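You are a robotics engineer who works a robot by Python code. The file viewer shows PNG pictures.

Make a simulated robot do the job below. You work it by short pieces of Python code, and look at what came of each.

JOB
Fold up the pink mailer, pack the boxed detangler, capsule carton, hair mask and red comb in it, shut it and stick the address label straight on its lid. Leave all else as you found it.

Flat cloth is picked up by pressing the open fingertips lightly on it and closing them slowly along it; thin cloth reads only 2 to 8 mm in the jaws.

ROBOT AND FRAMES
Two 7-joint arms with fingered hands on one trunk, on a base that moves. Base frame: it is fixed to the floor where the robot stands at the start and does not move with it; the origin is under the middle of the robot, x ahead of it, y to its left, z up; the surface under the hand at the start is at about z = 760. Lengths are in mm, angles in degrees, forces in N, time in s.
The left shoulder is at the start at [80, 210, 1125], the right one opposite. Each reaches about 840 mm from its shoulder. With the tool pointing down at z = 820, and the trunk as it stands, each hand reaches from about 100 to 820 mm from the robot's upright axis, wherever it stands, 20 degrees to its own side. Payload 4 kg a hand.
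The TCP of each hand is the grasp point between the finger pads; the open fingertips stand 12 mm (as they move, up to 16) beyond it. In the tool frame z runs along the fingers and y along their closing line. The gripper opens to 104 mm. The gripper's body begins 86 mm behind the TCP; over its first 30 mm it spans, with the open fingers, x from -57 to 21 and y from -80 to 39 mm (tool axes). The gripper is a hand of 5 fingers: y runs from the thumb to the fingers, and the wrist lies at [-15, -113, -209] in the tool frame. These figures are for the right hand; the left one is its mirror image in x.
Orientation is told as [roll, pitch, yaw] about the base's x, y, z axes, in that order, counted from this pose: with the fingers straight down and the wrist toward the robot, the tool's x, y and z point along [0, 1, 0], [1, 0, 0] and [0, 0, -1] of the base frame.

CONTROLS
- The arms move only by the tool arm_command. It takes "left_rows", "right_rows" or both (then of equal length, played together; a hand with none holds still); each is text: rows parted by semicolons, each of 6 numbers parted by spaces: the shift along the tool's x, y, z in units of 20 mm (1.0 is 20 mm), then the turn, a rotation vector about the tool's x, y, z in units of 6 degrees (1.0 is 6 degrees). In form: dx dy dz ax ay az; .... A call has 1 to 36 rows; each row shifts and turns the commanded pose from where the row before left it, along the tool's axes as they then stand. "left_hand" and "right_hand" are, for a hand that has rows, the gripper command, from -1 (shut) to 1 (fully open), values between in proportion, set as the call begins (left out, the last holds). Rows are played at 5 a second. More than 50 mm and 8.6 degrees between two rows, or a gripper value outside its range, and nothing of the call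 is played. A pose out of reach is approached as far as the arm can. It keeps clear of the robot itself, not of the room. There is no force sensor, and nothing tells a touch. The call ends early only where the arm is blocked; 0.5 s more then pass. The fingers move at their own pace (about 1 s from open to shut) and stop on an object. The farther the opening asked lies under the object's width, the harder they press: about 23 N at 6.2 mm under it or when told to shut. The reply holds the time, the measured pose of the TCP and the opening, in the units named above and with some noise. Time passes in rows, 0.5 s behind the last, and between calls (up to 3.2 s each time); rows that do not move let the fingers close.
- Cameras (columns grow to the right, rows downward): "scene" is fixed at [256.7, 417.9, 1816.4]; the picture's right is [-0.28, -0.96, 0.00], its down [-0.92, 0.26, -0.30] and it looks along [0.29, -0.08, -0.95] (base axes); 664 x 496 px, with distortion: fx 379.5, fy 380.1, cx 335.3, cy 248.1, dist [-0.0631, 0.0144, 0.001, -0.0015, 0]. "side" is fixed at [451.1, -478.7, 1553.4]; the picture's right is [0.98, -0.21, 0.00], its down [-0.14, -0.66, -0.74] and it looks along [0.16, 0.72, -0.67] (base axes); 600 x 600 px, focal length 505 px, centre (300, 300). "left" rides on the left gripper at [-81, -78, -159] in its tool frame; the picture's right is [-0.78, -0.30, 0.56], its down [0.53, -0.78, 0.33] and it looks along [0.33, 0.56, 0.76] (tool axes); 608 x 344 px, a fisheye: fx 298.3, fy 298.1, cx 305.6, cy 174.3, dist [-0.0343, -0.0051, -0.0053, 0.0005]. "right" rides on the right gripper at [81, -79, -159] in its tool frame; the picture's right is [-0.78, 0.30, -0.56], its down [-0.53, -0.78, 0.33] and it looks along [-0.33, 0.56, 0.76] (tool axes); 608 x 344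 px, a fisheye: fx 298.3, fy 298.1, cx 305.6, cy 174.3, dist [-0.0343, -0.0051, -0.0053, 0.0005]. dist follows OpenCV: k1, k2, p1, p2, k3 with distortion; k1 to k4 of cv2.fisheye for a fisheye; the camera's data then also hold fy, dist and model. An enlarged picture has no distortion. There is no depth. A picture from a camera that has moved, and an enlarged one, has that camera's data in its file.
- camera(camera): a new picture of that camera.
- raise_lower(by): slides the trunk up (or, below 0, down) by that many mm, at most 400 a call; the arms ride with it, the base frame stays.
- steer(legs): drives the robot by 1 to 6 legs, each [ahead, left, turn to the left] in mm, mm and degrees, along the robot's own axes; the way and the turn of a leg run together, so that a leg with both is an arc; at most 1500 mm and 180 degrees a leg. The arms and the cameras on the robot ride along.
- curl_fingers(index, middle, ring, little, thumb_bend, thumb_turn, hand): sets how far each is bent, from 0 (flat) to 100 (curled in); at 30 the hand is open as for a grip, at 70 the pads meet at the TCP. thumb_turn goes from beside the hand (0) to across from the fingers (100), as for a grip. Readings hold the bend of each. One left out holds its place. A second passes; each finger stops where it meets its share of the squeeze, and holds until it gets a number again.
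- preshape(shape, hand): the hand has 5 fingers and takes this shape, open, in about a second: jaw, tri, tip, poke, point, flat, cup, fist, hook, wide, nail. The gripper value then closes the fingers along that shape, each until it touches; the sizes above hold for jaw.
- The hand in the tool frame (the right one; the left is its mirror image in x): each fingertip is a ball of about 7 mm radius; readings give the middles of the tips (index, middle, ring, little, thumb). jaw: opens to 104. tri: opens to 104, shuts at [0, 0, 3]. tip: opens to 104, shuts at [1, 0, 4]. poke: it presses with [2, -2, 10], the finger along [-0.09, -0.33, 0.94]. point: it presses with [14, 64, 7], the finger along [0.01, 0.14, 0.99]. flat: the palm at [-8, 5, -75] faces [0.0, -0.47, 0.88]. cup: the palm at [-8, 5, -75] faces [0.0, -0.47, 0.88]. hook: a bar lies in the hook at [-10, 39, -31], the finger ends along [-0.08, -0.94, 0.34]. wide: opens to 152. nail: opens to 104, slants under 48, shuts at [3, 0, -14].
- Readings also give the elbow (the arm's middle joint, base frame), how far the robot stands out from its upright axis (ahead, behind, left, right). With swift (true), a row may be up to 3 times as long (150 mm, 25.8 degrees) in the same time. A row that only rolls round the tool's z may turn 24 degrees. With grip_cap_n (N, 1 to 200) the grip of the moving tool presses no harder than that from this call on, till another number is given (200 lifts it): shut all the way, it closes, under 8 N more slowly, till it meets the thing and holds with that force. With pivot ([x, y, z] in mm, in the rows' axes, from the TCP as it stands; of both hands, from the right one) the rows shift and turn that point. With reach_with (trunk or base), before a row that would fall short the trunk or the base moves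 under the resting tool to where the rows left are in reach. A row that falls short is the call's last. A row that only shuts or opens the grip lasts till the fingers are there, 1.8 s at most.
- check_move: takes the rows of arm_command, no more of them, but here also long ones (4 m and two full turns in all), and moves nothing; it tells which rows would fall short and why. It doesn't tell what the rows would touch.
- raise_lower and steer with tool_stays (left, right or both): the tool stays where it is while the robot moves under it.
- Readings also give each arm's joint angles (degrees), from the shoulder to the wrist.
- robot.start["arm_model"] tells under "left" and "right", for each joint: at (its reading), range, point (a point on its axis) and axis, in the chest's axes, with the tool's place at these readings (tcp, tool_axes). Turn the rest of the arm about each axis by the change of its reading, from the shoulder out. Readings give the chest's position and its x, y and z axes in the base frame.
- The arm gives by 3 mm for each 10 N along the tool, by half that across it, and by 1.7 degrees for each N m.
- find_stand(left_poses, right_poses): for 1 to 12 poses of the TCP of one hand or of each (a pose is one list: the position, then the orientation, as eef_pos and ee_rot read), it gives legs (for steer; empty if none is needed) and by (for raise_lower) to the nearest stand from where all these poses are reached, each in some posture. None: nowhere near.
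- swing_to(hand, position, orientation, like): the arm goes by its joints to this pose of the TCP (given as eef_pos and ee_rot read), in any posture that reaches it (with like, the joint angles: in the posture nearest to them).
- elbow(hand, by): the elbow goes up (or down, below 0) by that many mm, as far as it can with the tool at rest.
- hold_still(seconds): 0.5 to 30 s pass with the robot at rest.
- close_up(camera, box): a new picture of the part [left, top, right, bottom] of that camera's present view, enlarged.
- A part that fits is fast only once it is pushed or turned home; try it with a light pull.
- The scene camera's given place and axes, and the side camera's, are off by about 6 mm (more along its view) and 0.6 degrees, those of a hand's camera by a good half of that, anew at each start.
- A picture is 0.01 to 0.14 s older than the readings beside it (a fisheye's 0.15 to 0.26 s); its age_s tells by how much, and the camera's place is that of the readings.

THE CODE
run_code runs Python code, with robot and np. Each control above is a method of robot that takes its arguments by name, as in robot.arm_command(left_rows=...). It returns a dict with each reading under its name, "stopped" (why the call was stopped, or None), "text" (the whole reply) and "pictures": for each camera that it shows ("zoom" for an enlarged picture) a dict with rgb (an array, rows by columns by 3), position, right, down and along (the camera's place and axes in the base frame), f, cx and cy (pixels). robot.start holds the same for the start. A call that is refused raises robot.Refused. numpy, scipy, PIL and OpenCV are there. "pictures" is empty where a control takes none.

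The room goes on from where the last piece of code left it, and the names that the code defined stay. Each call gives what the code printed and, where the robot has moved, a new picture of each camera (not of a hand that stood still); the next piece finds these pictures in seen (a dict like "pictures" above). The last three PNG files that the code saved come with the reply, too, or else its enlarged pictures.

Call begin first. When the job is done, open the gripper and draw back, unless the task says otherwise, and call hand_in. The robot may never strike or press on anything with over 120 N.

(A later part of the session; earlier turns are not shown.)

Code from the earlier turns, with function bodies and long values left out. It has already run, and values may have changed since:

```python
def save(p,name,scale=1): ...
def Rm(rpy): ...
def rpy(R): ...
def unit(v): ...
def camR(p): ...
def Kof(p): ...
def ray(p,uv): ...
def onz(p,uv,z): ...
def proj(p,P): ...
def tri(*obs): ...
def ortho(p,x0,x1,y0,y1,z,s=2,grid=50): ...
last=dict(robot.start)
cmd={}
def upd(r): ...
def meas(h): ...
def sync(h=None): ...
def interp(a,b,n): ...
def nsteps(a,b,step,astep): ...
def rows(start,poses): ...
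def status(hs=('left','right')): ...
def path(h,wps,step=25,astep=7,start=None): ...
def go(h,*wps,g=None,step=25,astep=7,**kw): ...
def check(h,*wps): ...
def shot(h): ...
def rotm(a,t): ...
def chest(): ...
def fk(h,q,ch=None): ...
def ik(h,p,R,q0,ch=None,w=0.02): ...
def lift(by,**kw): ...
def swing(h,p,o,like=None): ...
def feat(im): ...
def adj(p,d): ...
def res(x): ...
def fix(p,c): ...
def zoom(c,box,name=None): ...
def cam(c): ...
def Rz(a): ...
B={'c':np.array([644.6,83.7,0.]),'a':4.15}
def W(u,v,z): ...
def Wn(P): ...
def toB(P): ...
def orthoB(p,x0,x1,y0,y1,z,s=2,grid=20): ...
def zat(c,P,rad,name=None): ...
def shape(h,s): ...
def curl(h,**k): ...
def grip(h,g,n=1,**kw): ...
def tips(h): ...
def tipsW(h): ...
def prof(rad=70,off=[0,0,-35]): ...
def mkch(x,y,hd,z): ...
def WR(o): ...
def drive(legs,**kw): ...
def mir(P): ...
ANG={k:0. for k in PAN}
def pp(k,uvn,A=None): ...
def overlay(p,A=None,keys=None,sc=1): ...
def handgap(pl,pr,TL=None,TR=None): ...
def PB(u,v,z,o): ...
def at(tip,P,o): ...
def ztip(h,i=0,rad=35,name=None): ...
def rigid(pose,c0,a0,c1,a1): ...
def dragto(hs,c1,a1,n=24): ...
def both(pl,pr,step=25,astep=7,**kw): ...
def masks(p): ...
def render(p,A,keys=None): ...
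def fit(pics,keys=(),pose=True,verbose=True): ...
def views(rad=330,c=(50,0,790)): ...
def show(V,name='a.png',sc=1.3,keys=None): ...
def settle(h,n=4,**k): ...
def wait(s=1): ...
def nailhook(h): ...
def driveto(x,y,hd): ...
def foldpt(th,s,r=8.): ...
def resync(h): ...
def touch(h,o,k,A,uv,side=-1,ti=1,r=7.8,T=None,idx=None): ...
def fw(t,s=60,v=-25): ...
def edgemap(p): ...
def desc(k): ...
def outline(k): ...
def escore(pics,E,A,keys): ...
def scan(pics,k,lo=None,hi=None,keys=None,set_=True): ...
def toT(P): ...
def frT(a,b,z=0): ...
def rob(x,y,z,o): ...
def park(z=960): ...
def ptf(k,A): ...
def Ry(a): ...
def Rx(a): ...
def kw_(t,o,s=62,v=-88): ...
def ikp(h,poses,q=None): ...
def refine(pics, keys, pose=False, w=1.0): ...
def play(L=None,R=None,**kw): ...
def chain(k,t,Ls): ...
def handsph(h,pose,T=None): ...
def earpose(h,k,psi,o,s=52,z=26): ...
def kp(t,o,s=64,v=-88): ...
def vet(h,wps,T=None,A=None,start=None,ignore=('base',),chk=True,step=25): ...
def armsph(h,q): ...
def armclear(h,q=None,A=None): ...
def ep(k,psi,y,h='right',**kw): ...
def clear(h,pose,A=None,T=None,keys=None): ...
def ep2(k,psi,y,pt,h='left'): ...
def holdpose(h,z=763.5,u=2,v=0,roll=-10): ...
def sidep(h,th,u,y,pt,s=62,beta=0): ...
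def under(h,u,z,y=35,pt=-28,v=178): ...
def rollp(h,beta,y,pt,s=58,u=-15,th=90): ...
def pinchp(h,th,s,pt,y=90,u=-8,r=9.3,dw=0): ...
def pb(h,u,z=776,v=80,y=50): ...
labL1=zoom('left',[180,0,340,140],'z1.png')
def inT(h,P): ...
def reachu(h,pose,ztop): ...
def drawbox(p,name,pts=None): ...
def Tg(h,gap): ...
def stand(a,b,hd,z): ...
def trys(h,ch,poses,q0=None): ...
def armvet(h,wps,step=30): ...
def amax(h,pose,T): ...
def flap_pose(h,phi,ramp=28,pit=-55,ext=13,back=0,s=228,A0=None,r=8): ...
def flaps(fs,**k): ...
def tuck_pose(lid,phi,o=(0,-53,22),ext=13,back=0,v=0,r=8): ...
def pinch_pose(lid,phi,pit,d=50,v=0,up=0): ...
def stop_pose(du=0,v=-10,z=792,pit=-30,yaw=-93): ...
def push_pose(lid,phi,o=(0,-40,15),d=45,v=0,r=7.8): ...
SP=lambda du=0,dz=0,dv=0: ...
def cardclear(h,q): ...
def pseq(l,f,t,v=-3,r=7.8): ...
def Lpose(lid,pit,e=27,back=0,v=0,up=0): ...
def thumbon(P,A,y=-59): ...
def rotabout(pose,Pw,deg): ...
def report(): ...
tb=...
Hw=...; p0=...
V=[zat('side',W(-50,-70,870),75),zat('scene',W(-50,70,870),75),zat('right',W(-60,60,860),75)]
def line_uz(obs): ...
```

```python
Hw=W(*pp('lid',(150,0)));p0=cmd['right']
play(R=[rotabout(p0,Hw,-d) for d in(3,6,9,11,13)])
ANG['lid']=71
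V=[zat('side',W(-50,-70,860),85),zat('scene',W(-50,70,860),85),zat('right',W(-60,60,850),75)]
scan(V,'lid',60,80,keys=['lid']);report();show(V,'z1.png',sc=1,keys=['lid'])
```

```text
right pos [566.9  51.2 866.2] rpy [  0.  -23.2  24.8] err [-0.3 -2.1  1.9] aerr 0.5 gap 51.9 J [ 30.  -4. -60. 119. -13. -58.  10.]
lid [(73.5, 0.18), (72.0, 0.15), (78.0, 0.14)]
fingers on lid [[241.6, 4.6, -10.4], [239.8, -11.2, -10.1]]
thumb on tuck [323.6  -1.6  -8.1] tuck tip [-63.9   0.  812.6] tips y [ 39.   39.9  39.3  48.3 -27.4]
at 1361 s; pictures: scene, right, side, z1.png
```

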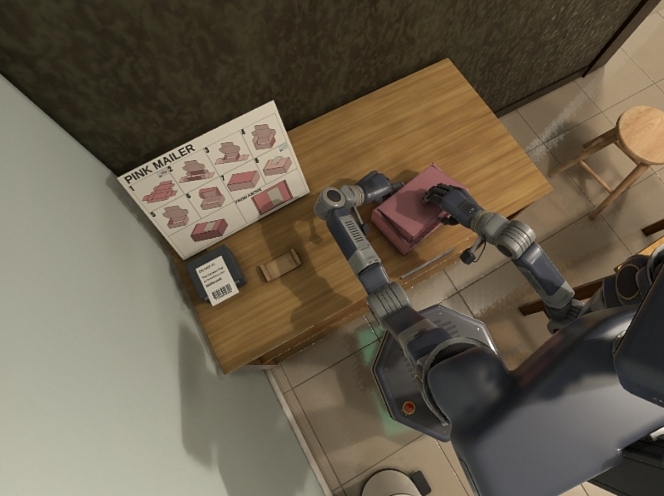

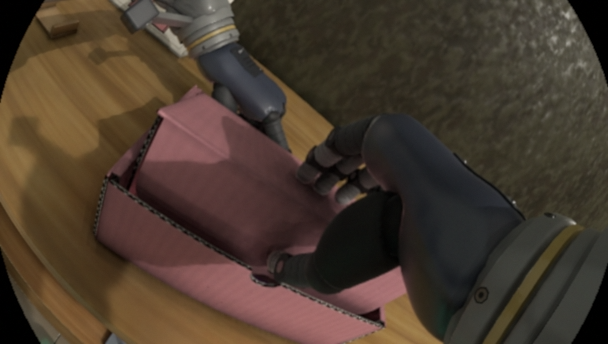

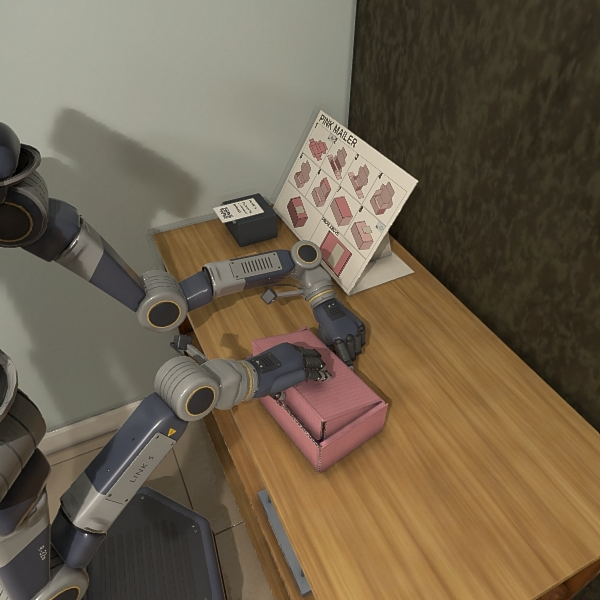

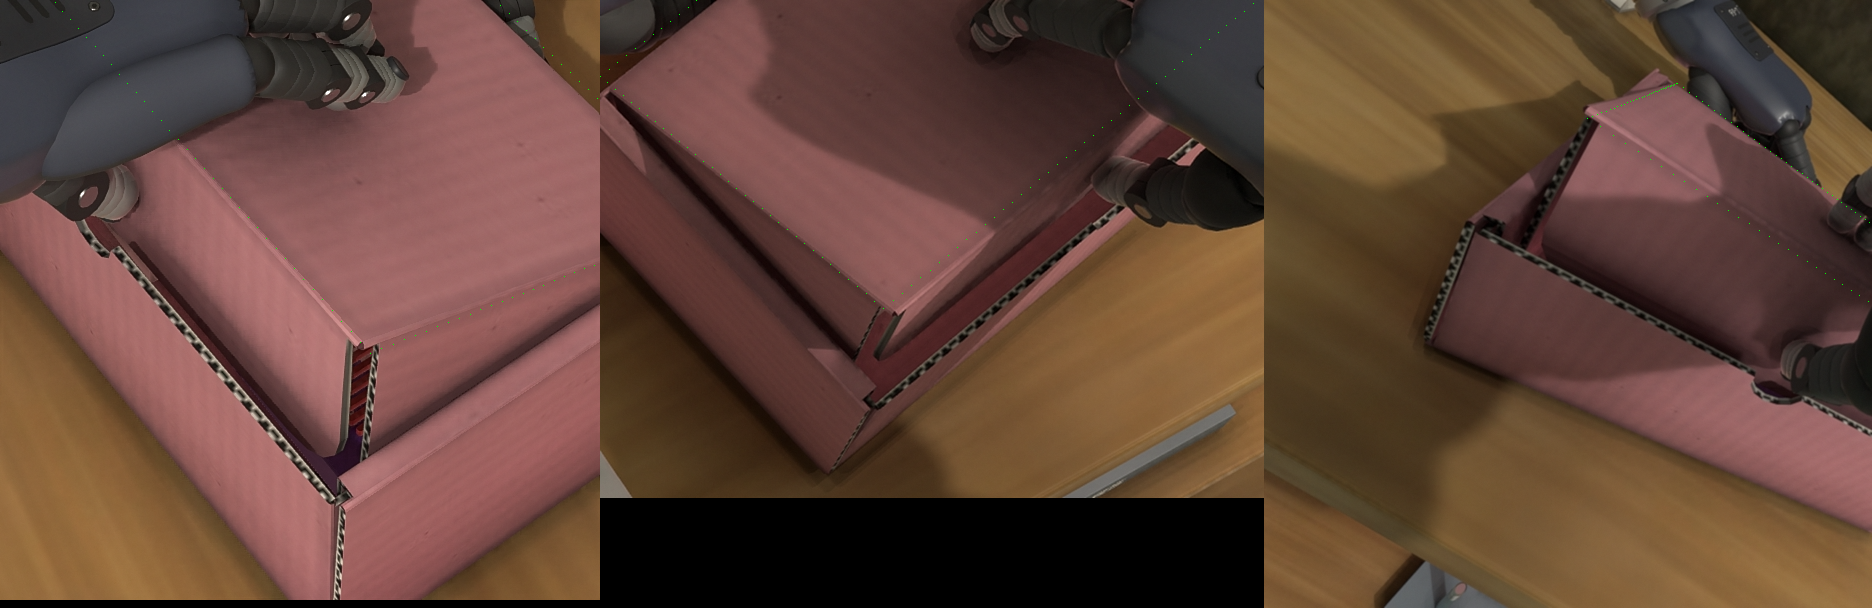

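```python
p0=cmd['right'];ft=p0[0]+p0[1]@[0,38,3.7]
play(R=[rotabout(p0,ft,d) for d in(5,10,15)])
curl('right',thumb_bend=14)
p0=cmd['right'];ft=p0[0]+p0[1]@[0,38,3.7];print(toB(ft))
Hw=W(*pp('lid',(150,0)))
def lidpress(d):
    f=rotabout((ft,p0[1]),Hw,-d)[0];return (p0[0]+f-ft,p0[1])
play(R=[lidpress(d) for d in(4,8,12,15,18,20,21)])
print(toB(tipsW('right')).round(1))
ANG['lid']=90;ANG['T']=88
V=[zat('side',W(-20,-60,840),100),zat('scene',W(-20,70,840),100),zat('right',W(-60,60,840),85)]
show(V,'z1.png',sc=1,keys=['lid'])
```

```text
right pos [565.3  50.  875.3] rpy [ 0.5 -8.1 24.5] err [-0.3 -2.6  1.2] aerr 0.4 gap 49.7 J [ 21.  23. -59. 116.   2. -85.  26.]
[ -6.7   0.4 875.8]
right pos [559.3  47.4 845.2] rpy [ 0.4 -8.5 24.4] err [ 0.9 -2.   3.2] aerr 0.6 gap 100.1 J [ 25.  14. -62. 115.  -3. -78.  22.]
[[ -13.3    4.8  847.4]
 [ -11.6  -12.6  845.8]
 [ -13.4  -29.   850.2]
 [  -6.5  -44.2  865.8]
 [-127.8   -9.5  839.8]]
at 1365 s; pictures: scene, right, side, z1.png
```

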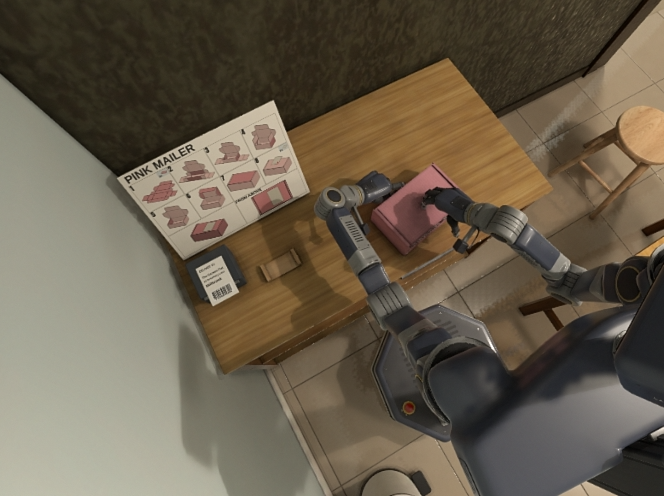

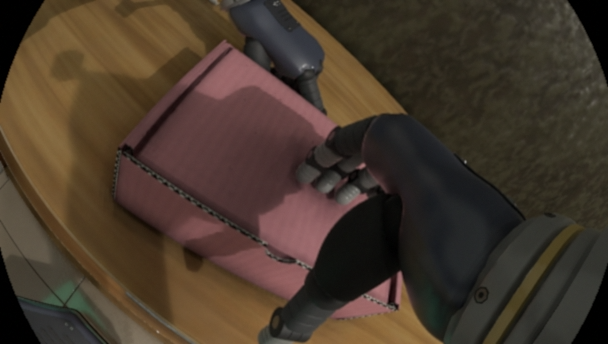

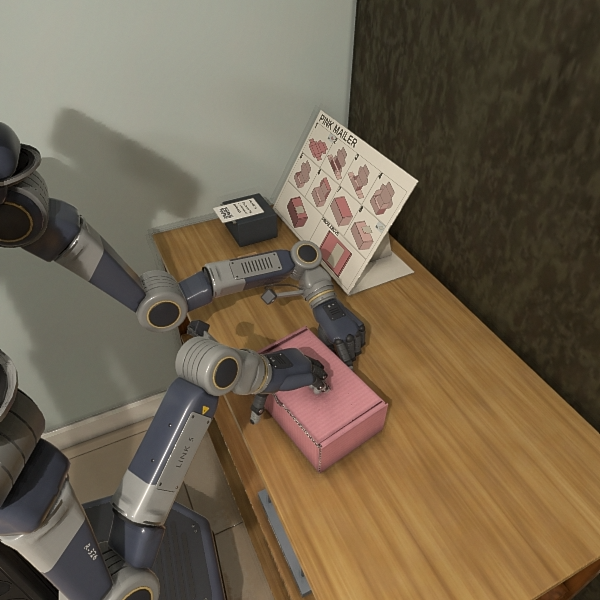

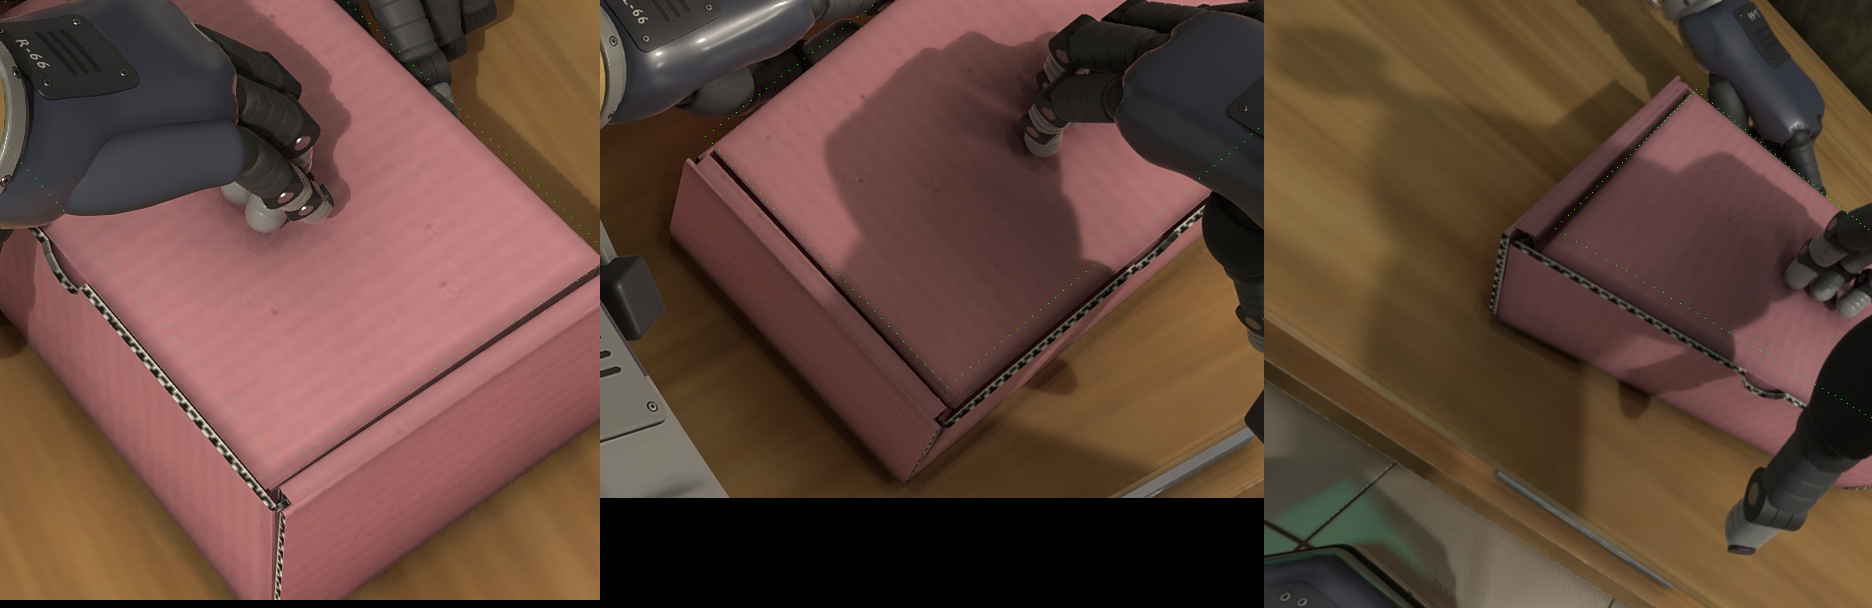

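```python
go('right',(cmd['right'][0]+[0,0,-3],None))
wait(28)
status(['right']);print(toB(tipsW('right'))[:2].round(1))
V0=[zat('side',W(-20,-60,840),100),zat('scene',W(-20,70,840),100)]
go('right',(cmd['right'][0]+[0,0,15],None,3),(cmd['right'][0]+[0,0,60],None))
wait(3)
V=[zat('side',W(-20,-60,840),100),zat('scene',W(-20,70,840),100),zat('right',W(-60,60,840),85)]
show(V0,'z1.png',sc=1,keys=['lid']);show(V,'z2.png',sc=1,keys=['lid'])
```

```text
right pos [560.   48.6 843.8] rpy [ 0.3 -9.  24.4] err [ 1.6 -0.8  4.8] aerr 1.0 gap 100.1 J [ 25.  14. -62. 115.  -3. -78.  22.]
right pos [560.2  48.8 843.5] rpy [ 0.3 -9.1 24.5] err [ 1.8 -0.6  4.5] aerr 1.1 gap 100.0 J [ 25.  14. -62. 115.  -4. -78.  22.]
[[-12.    5.8 846.1]
 [-10.1 -12.2 845.9]]
right pos [559.2  48.7 899.5] rpy [ 0.5 -7.9 24.4] err [ 0.8 -0.7  0.5] aerr 0.4 gap 95.5 J [ 18.  27. -57. 119.   4. -91.  28.]
at 1398 s; pictures: scene, right, side, z1.png, z2.png
```

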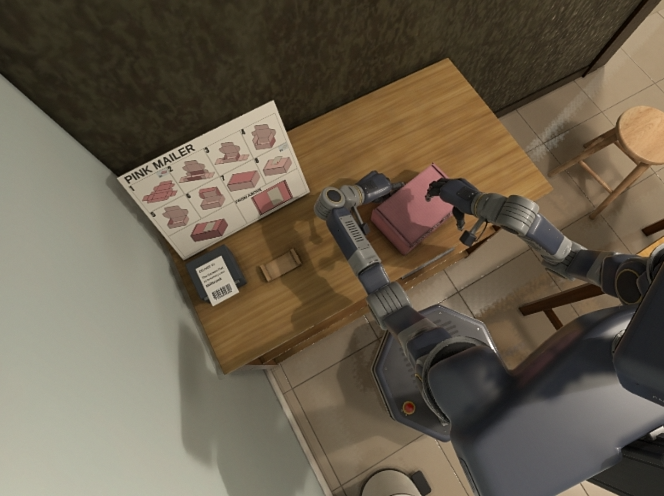

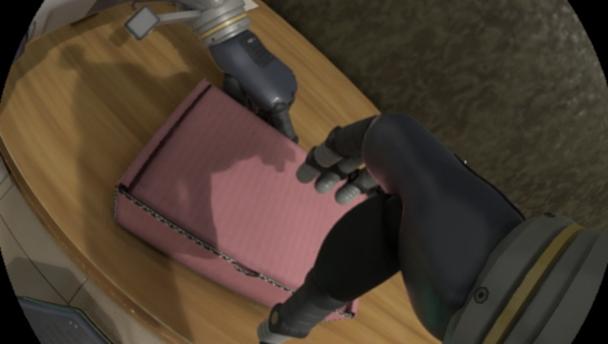

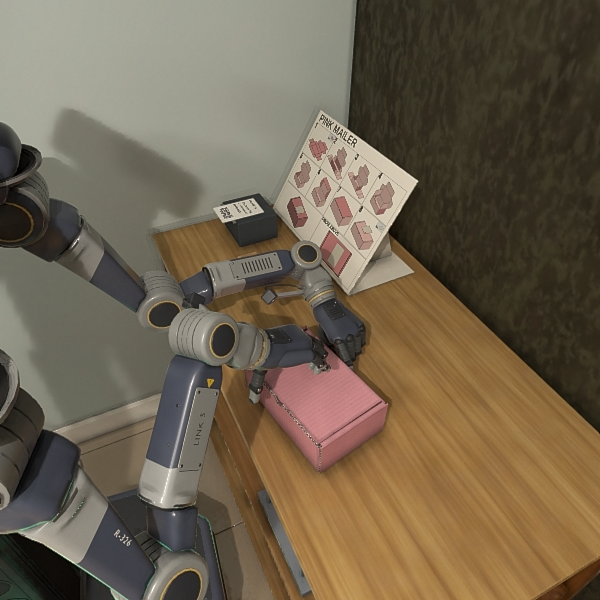

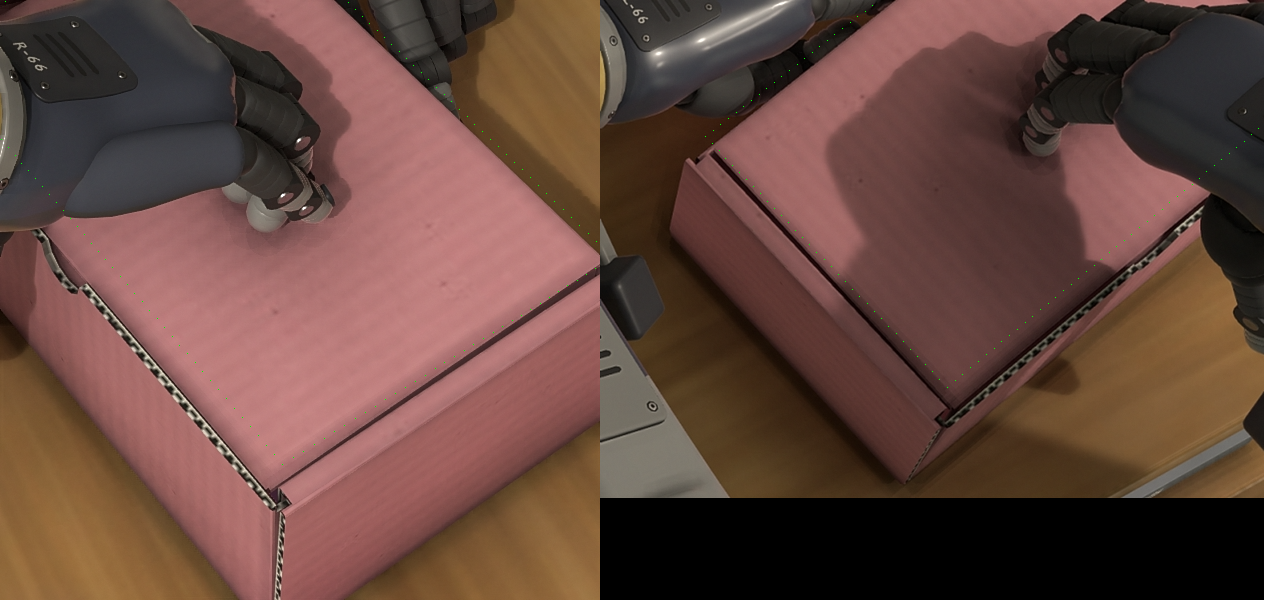

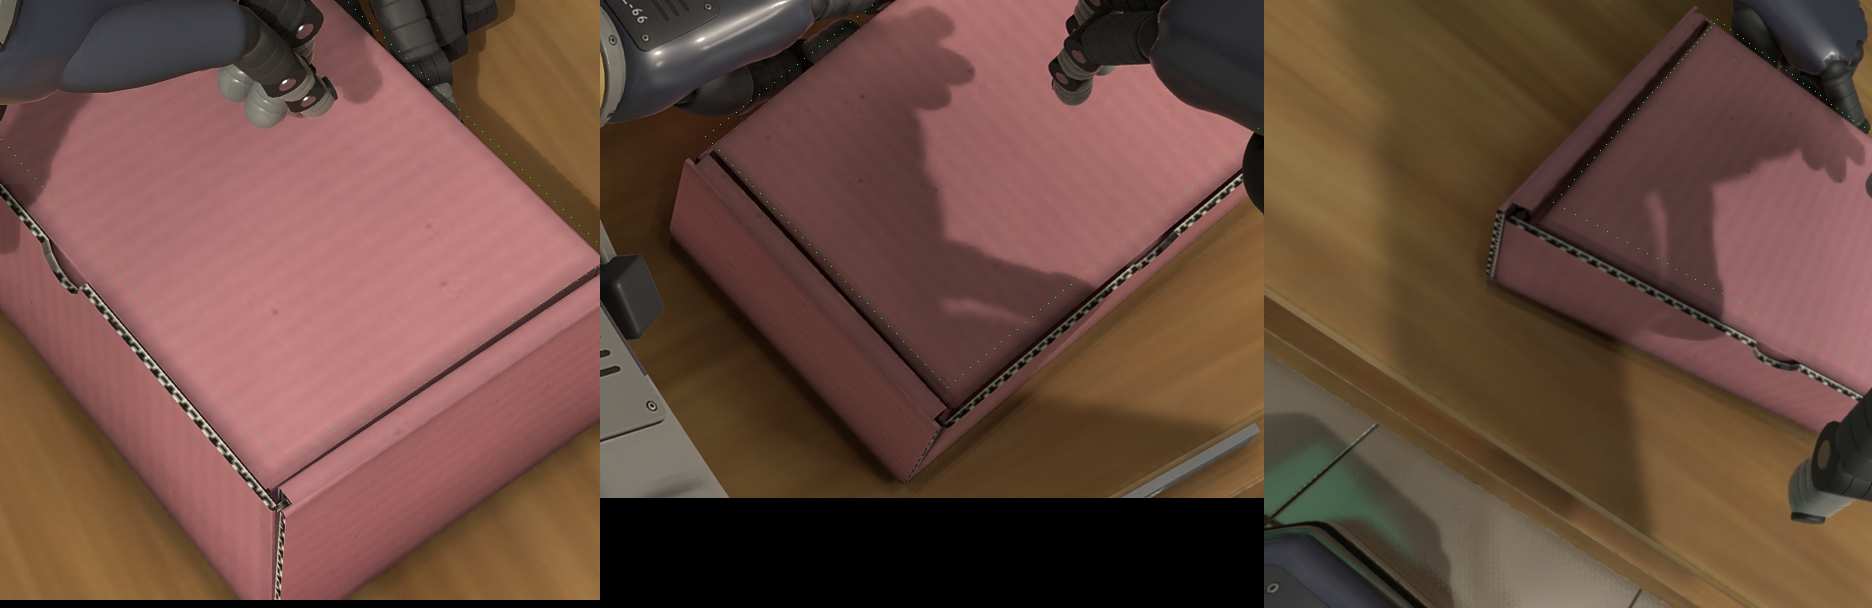

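```python
go('right',(cmd['right'][0]+Rz(B['a'])@[0,-60,20],None),((560,-200,930),(0,-15,25)))
ANG.update(K=90,lid=90,T=88,WL=92,WR=92)
w=[SP(du=18,dv=-15)+(8,),SP(du=22,dz=20,dv=60),SP(du=15,dz=110,dv=170),((540,350,940),(0,-20,-20))]
vet('left',w);go('left',*w)
V=views(180,(0,0,820));refine(V,['K'],True);show(V,'z1.png')
l1=zat('side',(590,685,830),110,'z2.png');l2=zat('scene',(590,685,830),110,'z3.png')
```

```text
right pos [ 559.9 -202.9  929.4] rpy [  0.2 -14.8  25.1] err [-0.1 -2.9 -0.6] aerr 0.3 gap 95.8 J [ 65.  15. -34. 128.  44. -95. -26.]
left 21 rows {'table': (25.1, 0, None), 'K': (6.6, 0, 67)} hands 301
every row is in reach
left pos [540.  351.1 941.7] rpy [ -0.1 -20.2 -19.9] err [0.  1.1 1.7] aerr 0.2 gap 0.1 J [  30.   19.    9.  117.   48. -100.  -40.]
c [607.1  71.4] a 23.94 {'K': 90.7}
at 1406 s; pictures: scene, right, left, side, z1.png, z2.png, z3.png
```

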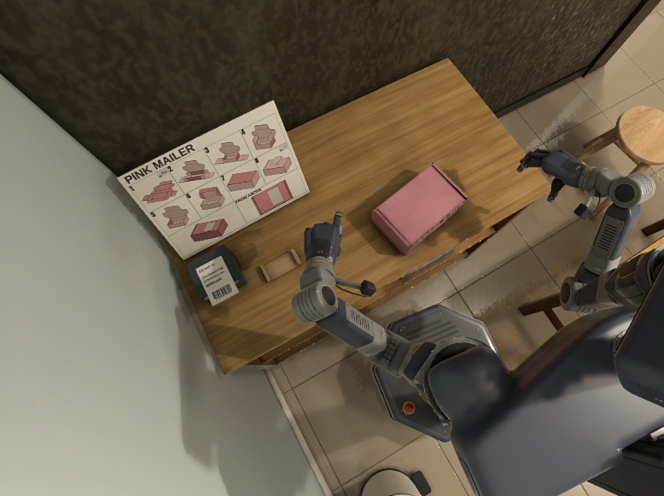

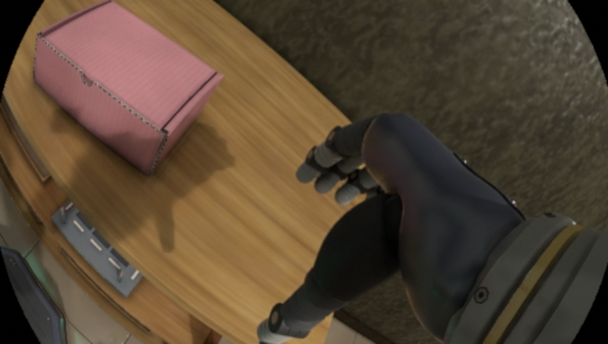

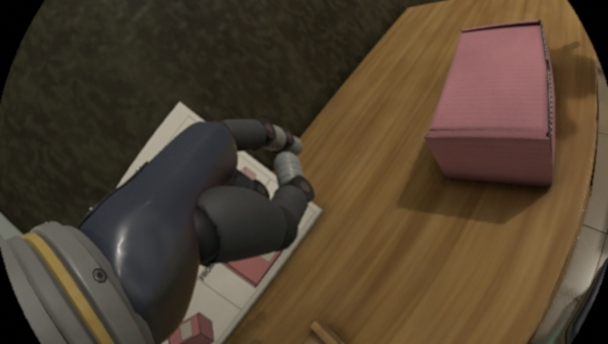

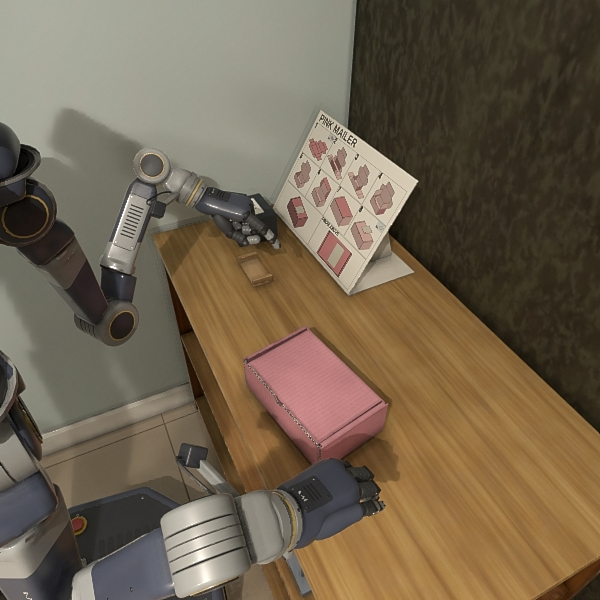

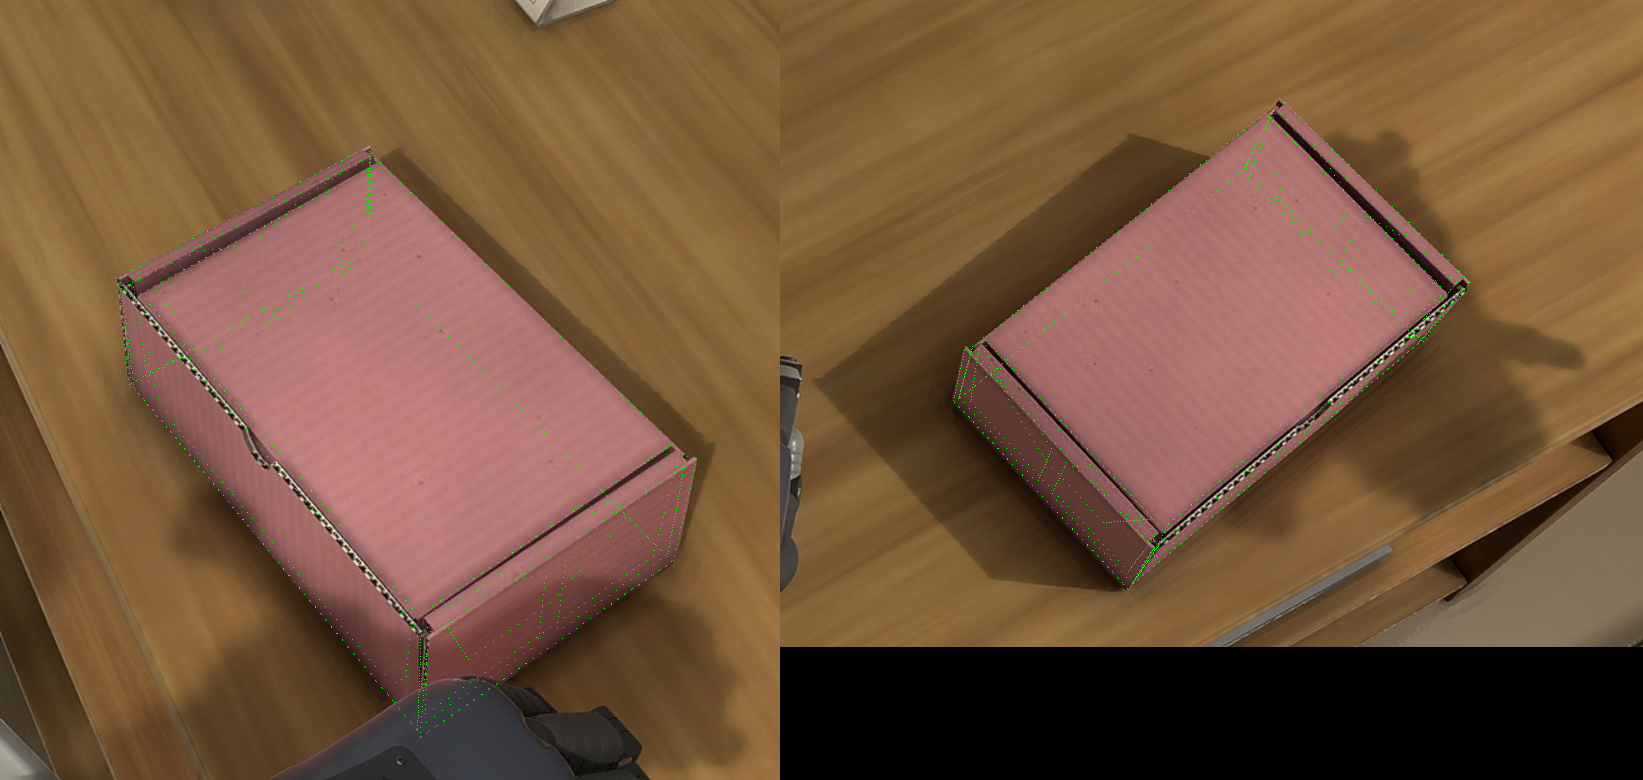

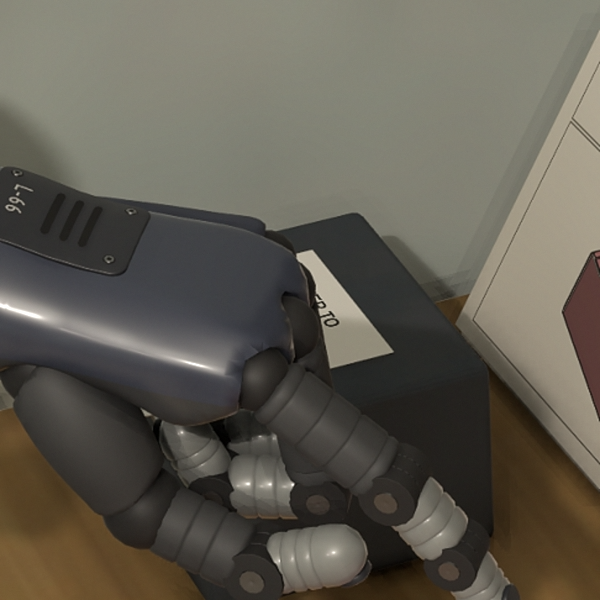

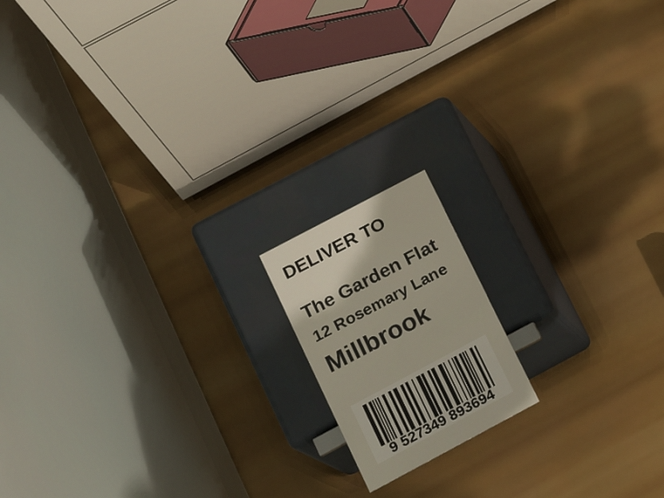

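```python
w=[((400,430,900),(0,-35,15))];vet('left',w);go('left',*w)
shape('left','jaw')
l1=zat('side',(570,685,820),100,'z1.png');l3=zat('left',(570,685,820),100,'z2.png');l4=zat('side',(530,680,820),45,'z3.png')
```

```text
left 7 rows {'table': (160.5, 6, None)} hands 445
every row is in reach
left pos [399.9 428.8 899.8] rpy [  0.1 -35.   15.1] err [-0.1 -1.2 -0.2] aerr 0.2 gap 0.1 J [ 48. -24.  24. 131.  71. -68. -60.]
at 1409 s; pictures: scene, left, side, z1.png, z2.png, z3.png
```

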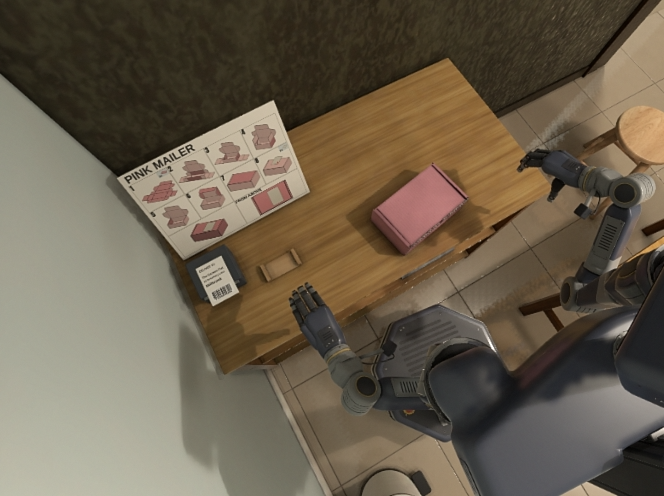

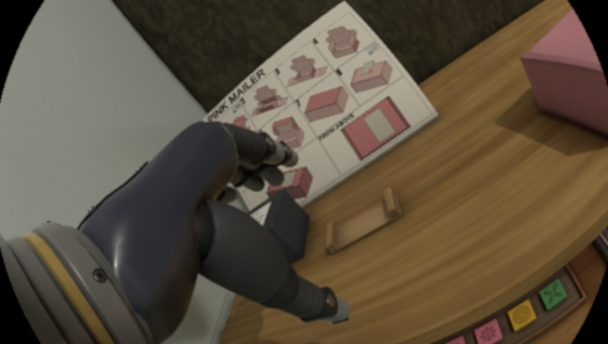

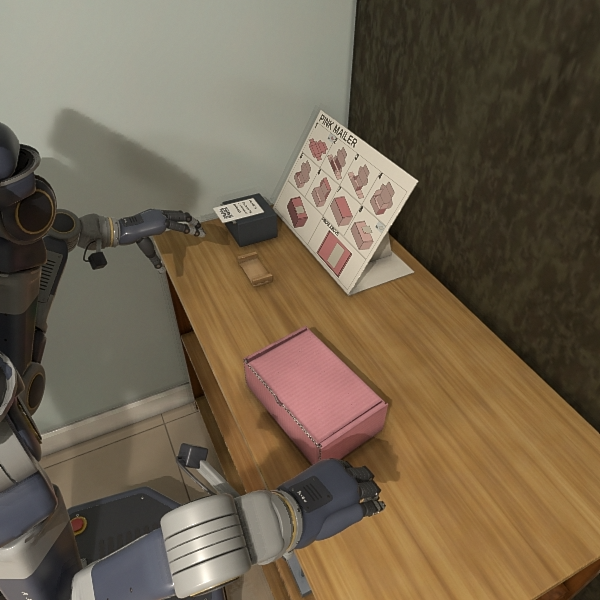

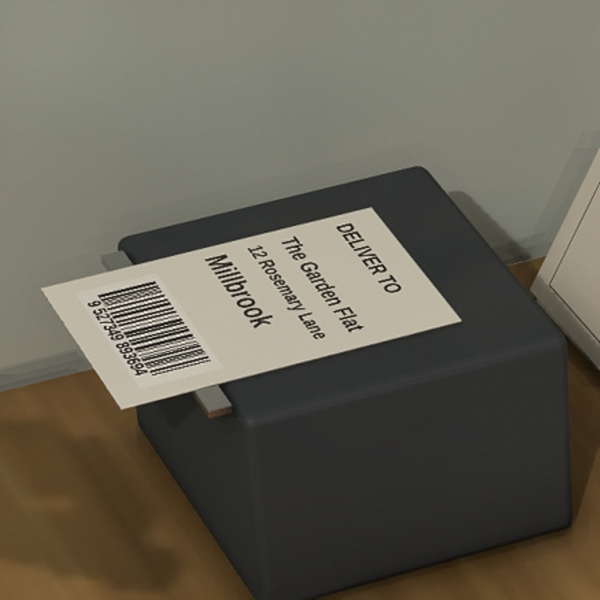

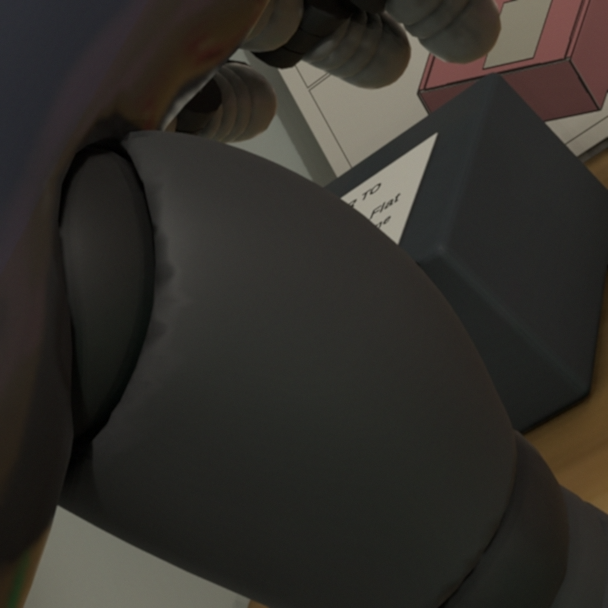

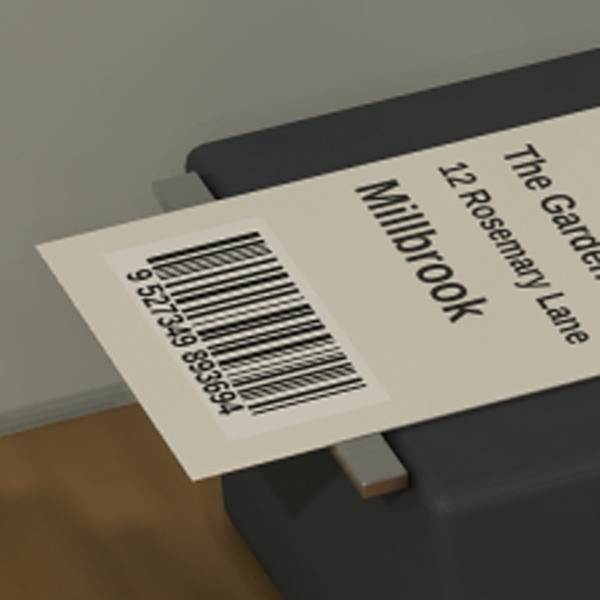

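```python
LC=[]
for nm,o in [('FL',((l1,(41,288)),(l2,(369,492)))),('FR',((l1,(122,409)),(l2,(539,402)),(labL1,(392,454)))),('BR',((l1,(462,321)),(l2,(425,170)),(labL1,(351,199)),(l3,(437,132)))),('BL',((l1,(372,207)),(l2,(259,255)),(labL1,(190,330))))]:
    X,e=tri(*o);X2,e2=tri(*o[:2]);LC.append(X);print(nm,X,e,X2,e2)
LC=np.array(LC);print(np.linalg.norm(LC-np.roll(LC,1,0),axis=1));d=LC[2]+LC[3]-LC[0]-LC[1];print(np.degrees(np.arctan2(d[1],d[0])),toT(LC.mean(0)))
for nm,o in [('barR front top',((l1,(209,412)),(l2,(541,338)))),('barR back',((l1,(231,405)),(l2,(534,322)))),('disp top FR',((l1,(250,420)),(labL1,(436,335)),(l3,(440,252)))),('disp bot FR',((labL1,(566,468)),(l3,(589,394)),(l2,(590,348)))),('disp top BL',((l1,(420,168)),(l2,(194,227))))]:
    X,e=tri(*o);print(nm,X,e,toT(X))
print([toT(x).round(1) for x in LC])
print('table left end',[toT(x).round(1) for x in onz(l2,[(75,130),(245,495)],760)])
```

```text
FL [486.1 690.7 832.1] [0.4, 0.4] [486.1 690.7 832.1] [0.4, 0.4]
FR [503.9 615.4 832.5] [0.5, 1.1, 0.8] [503.8 616.1 832. ] [0.7, 0.7]
BR [615.3 641.7 832.8] [0.4, 1.0, 0.7, 0.6] [615.  642.5 832.6] [0.4, 0.4]
BL [597.6 716.3 833.1] [0.2, 0.8, 0.6] [597.6 717.1 832.3] [0.3, 0.3]
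[114.5  77.4 114.4  76.7]
13.132010728262175 [ 211.8 1020.1  832.6]
barR front top [530.1 609.9 831.4] [0.5, 0.5] [179.2 970.  831.4]
barR back [537.2 611.2 832.2] [0.4, 0.4] [186.4 969.6 832.2]
disp top FR [542.7 605.2 829.1] [0.9, 0.5, 1.0] [190.4 962.6 829.1]
disp bot FR [540.7 602.8 758.2] [1.0, 0.9, 1.7] [187.9 960.7 758.2]
disp top BL [617.8 742.2 830.1] [0.0, 0.0] [ 294.2 1079.4  830.1]
[array([ 154.3, 1058.5,  832.1]), array([154.9, 981.2, 832.5]), array([269.3, 982. , 832.8]), array([ 268.8, 1058.7,  833.1])]
table left end [array([ 394.2, 1126.7,  760. ]), array([ 200. , 1122.6,  760. ])]
at 1409 s; pictures: none, as the robot has not moved
```

```python
LF=(LC[0]+LC[1])/2;LA=13.1
def labpose(pit=-72,yaw=0,back=0,dz=0,depth=12):
    R=Rz(LA+yaw)@Rm((0,pit,0));X=LF+Rz(LA)@[depth-back,0,dz];return (X-R@[0,0,3],R)
Ttri={'left':np.array([[-9.8,22,4.1],[8.6,22,4.4],[24.6,-6.7,-55.4],[35.5,-8.4,-62.5],[-.3,-22,2.8]])}
print(last['chest position'],last['robot x, y, heading'])
for s in[(-350,490,6,1160),(-350,510,20,1160),(-400,510,25,1160),(-420,520,25,1230)]:
    ch=stand(*s);print(s,frT(*s[:2]).round(),round(np.linalg.norm(frT(*s[:2])[:2]-[-230,320])))
    for yaw in(0,20):
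        trys('left',ch,[labpose(yaw=yaw,back=60),labpose(yaw=yaw)],q0=np.array([48,-10,24,100,71,-60,-60.]))
    trys('left',ch,[at((0,0,3),(-45,0,875),(0,-72,0))],q0=np.array([0,-10,-10,100,71,-20,-60.]))
for pit in(-68,-72,-76):
    c,r=handsph('left',labpose(pit),Ttri['left']);t=np.array([toT(x) for x in c]);m=t[:,0]+r>0
    print(pit,(t[m,2]-r[m]).min().round(1),(t[:,1]+r).max().round())
```

```text
[122.3, 21.5, 1157.3] [123.4, 20.7, 5.9]
(-350, 490, 6, 1160) [121.  24.   0.] 460
    [  57.   20.   35.   53.   99.  -86. -112.] 0.0 elbow [228. 315. 874.] [-181.  750.  874.]
    [  53.   26.   34.   46.  100.  -80. -117.] 0.0 elbow [247. 332. 883.] [-159.  762.  883.]
    [  44.    4.   31.   69.  124.  -58. -126.] 0.0 elbow [189. 238. 860.] [-236.  683.  860.]
    [  39.   11.   29.   63.  126.  -53. -132.] 0.0 elbow [212. 261. 863.] [-209.  701.  863.]
    [-40.   8. -28.  74.  74.  89. -80.] 0.0 elbow [202. 235. 861.] [-225.  678.  861.]
(-350, 510, 20, 1160) [117.  43.   0.] 444
    [  35.   16.   29.   56.  108.  -76. -116.] 0.0 elbow [166. 317. 868.] [-241.  765.  868.]
    [  31.   23.   28.   48.  109.  -71. -121.] 0.0 elbow [191. 341. 878.] [-211.  784.  878.]
    [  29.    3.   17.   70.  136.  -48. -137.] 0.0 elbow [120. 259. 860.] [-299.  720.  860.]
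    [  24.   11.   16.   62.  141.  -45. -144.] 0.0 elbow [150. 289. 862.] [-263.  742.  862.]
    [-59.  19. -21.  62.  76.  85. -77.] 0.0 elbow [184. 223. 870.] [-244.  670.  870.]
(-400, 510, 25, 1160) [68. 32.  0.] 414
    [  23.   24.   31.   47.  107.  -70. -122.] 0.0 elbow [130. 329. 880.] [-273.  785.  880.]
    [  22.   34.   31.   33.  108.  -68. -129.] 0.0 elbow [162. 361. 902.] [-235.  809.  902.]
    [   3.   13.   37.   61.  134.  -46. -142.] 0.1 elbow [103. 269. 865.] [-313.  733.  865.]
    [   4.   24.   36.   49.  133.  -46. -148.] 0.0 elbow [149. 295. 879.] [-263.  748.  879.]
    [-61.  26. -15.  52.  74.  78. -71.] 0.0 elbow [146. 193. 882.] [-288.  649.  882.]
(-420, 520, 25, 1230) [47. 38.  0.] 395
    [  29.   35.   40.   16.   98.  -79. -142.] 0.1 elbow [134. 381. 976.] [-258.  835.  976.]
    [  28.   43.   41.    4.   99.  -71. -149.] 11.7 elbow [ 155.  408. 1002.] [-231.  856. 1002.]
    [   1.   24.   55.   37.  123.  -62. -152.] 0.0 elbow [136. 295. 952.] [-275.  751.  952.]
    [  11.   36.   52.   17.  120.  -64. -163.] 0.0 elbow [172. 344. 980.] [-229.  791.  980.]
    [-65.  37. -11.  21.  70.  83. -52.] 0.1 elbow [158. 157. 979.] [-285.  612.  979.]
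-68 779.8 1076.0
-72 766.9 1076.0
-76 743.1 1076.0
at 1409 s; pictures: none, as the robot has not moved
```

```python
shape('left','tri');grip('left',-0.3,n=4,grip_cap_n=15);print(tips('left'))
w=[((410,560,880),(0,-55,15)),labpose(-70,back=70,dz=12),labpose(-70,back=35)]
def tablevet(h,wps):
    zmin=1e9;bmax=0;q=np.array(last[h+'_joint angles'])
    for P in path(h,wps):
        c,r=handsph(h,P);q,e=ik(h,P[0],P[1],q);c2,r2=armsph(h,q);c=np.r_[c,c2];r=np.r_[r,r2];t=np.array([toT(x) for x in c])
        d=np.hypot(np.minimum(t[:,0],0),np.maximum(t[:,2]-760,0))-r;zmin=min(zmin,d.min());bmax=max(bmax,(t[:,1]+r).max())
    print('table gap',round(zmin),'max b',round(bmax),q.round())
tablevet('left',w+[labpose(-70)]);check('left',*w,labpose(-70))
go('left',*w)
print(last['left_elbow'])
z=zat('side',LF,70,'z1.png');p=zat('left',LF+[20,5,0],80,'z2.png');s=zat('scene',LF,70,'z3.png')
```

```text
[[ -8.5  25.3   3.7]
 [  8.8  24.9   3.9]
 [ 25.4  -6.9 -55.5]
 [ 36.9  -8.  -61. ]
 [  0.  -25.8   2.9]]
table gap 16 max b 1079 [  53.   25.   33.   48.   99.  -79. -115.]
every row is in reach
left fingertips at the last pose, as now bent (base frame): [[518.0, 650.0, 856.0], [514.0, 667.0, 856.0], [446.0, 667.0, 846.0], [437.0, 678.0, 847.0], [498.0, 654.0, 808.0]]
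left pos [468.1 648.1 831.4] rpy [ -0.2 -70.   13.3] err [-1.7  0.9 -2. ] aerr 0.1 gap 37.1 J [  55.   22.   36.   53.   97.  -83. -112.]
[236.9, 319.0, 873.5]
at 1416 s; pictures: scene, left, side, z1.png, z2.png, z3.png
```

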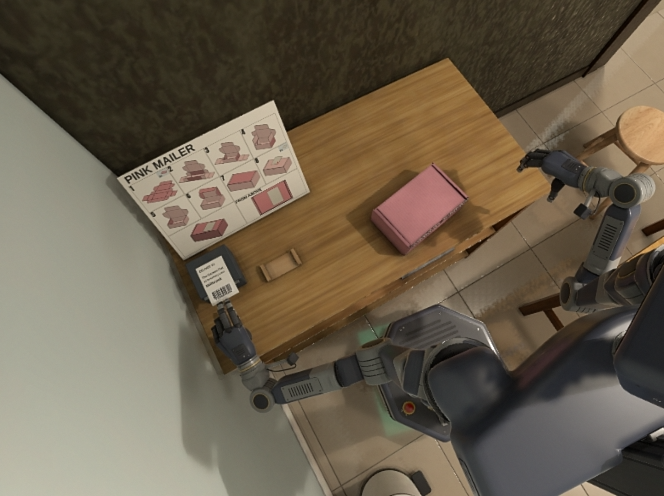

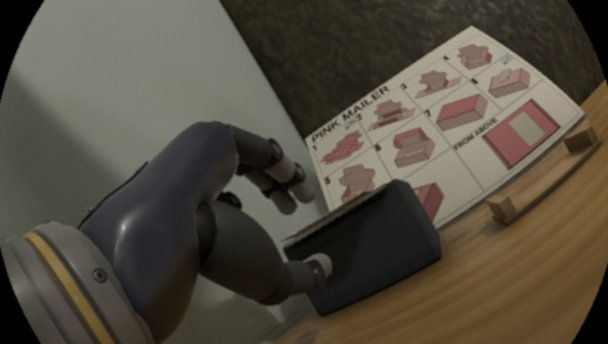

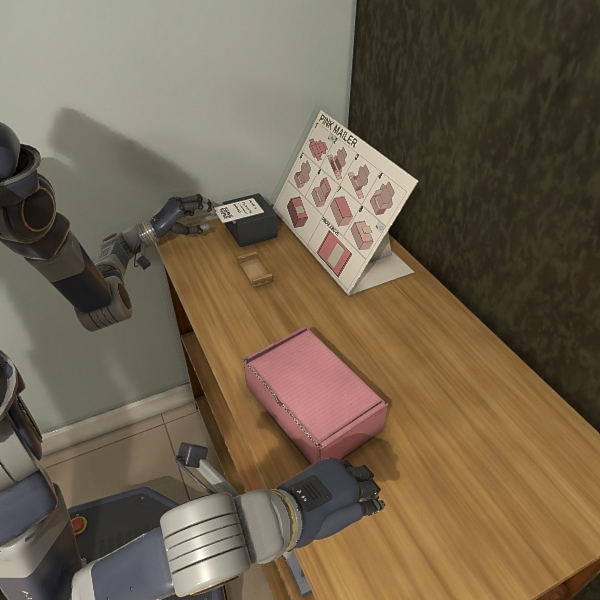

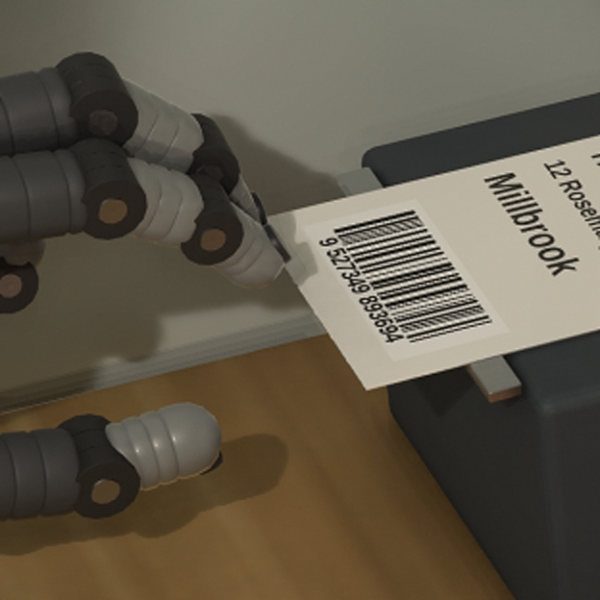

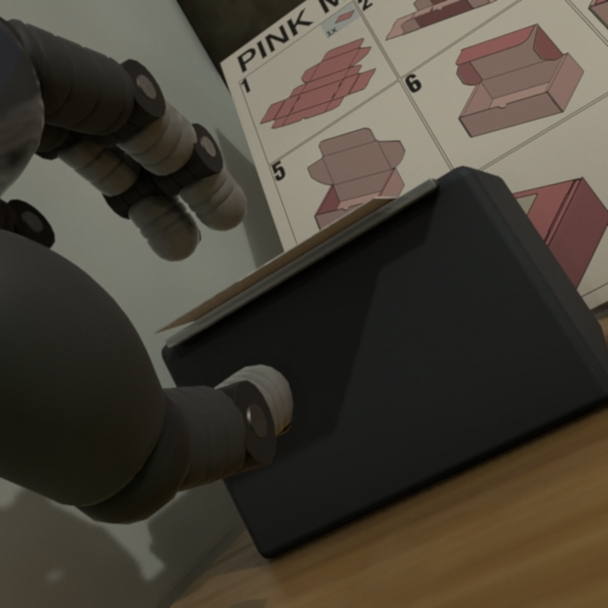

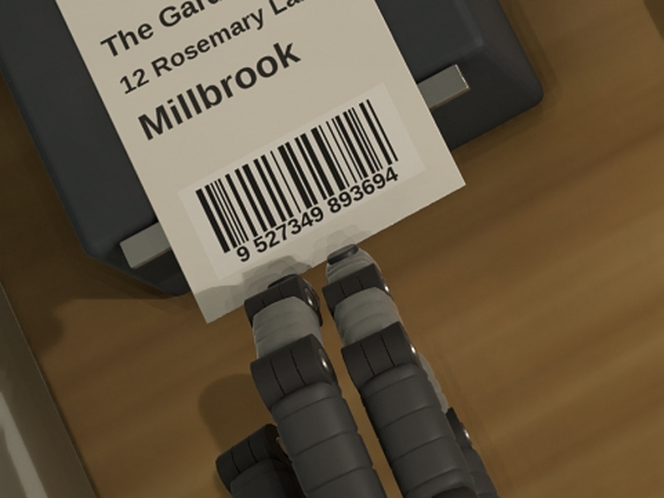

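```python
A1=tri((p,(156,333)),(s,(206,323)));A2=tri((p,(377,197)),(s,(466,184)),(z,(365,390)));print(A1,A2,LC[:2])
print('thumb',tri((p,(262,398)),(z,(188,438))),tipsW('left')[4])
go('left',labpose(-70,back=10,dz=2)+(8,),labpose(-70,dz=2)+(4,))
z=zat('side',LF,70,'z1.png')
grip('left',-1,n=6,grip_cap_n=15);print(tips('left'));status(['left'])
z=zat('side',LF+[30,0,0],90,'z2.png');p=zat('left',LF+[20,5,0],80,'z3.png')
```

```text
(array([485.4, 689.2, 835.6]), [0.5, 0.5]) (array([503.4, 614.2, 834.8]), [0.9, 1.2, 1.1]) [[486.1 690.7 832.1]
 [503.9 615.4 832.5]]
thumb (array([464.2, 646.7, 805.6]), [0.7, 0.7]) [462.2 646.7 806.2]
left pos [504.2 655.4 834.8] rpy [ -0.2 -70.   13.4] err [ 0.3  0.3 -0.6] aerr 0.1 gap 37.1 J [  52.   25.   35.   49.   97.  -79. -114.]
[[ -9.3   6.3   4.2]
 [  8.1   7.    3.4]
 [ 25.4  -7.1 -63.1]
 [ 36.   -7.7 -67.9]
 [  0.   -5.    1.9]]
left pos [502.9 657.1 836.1] rpy [ -0.3 -70.2  13.5] err [-1.   2.   0.7] aerr 0.3 gap 0.3 J [  52.   25.   35.   49.   98.  -79. -114.]
at 1421 s; pictures: scene, left, side, z1.png, z2.png, z3.png
```

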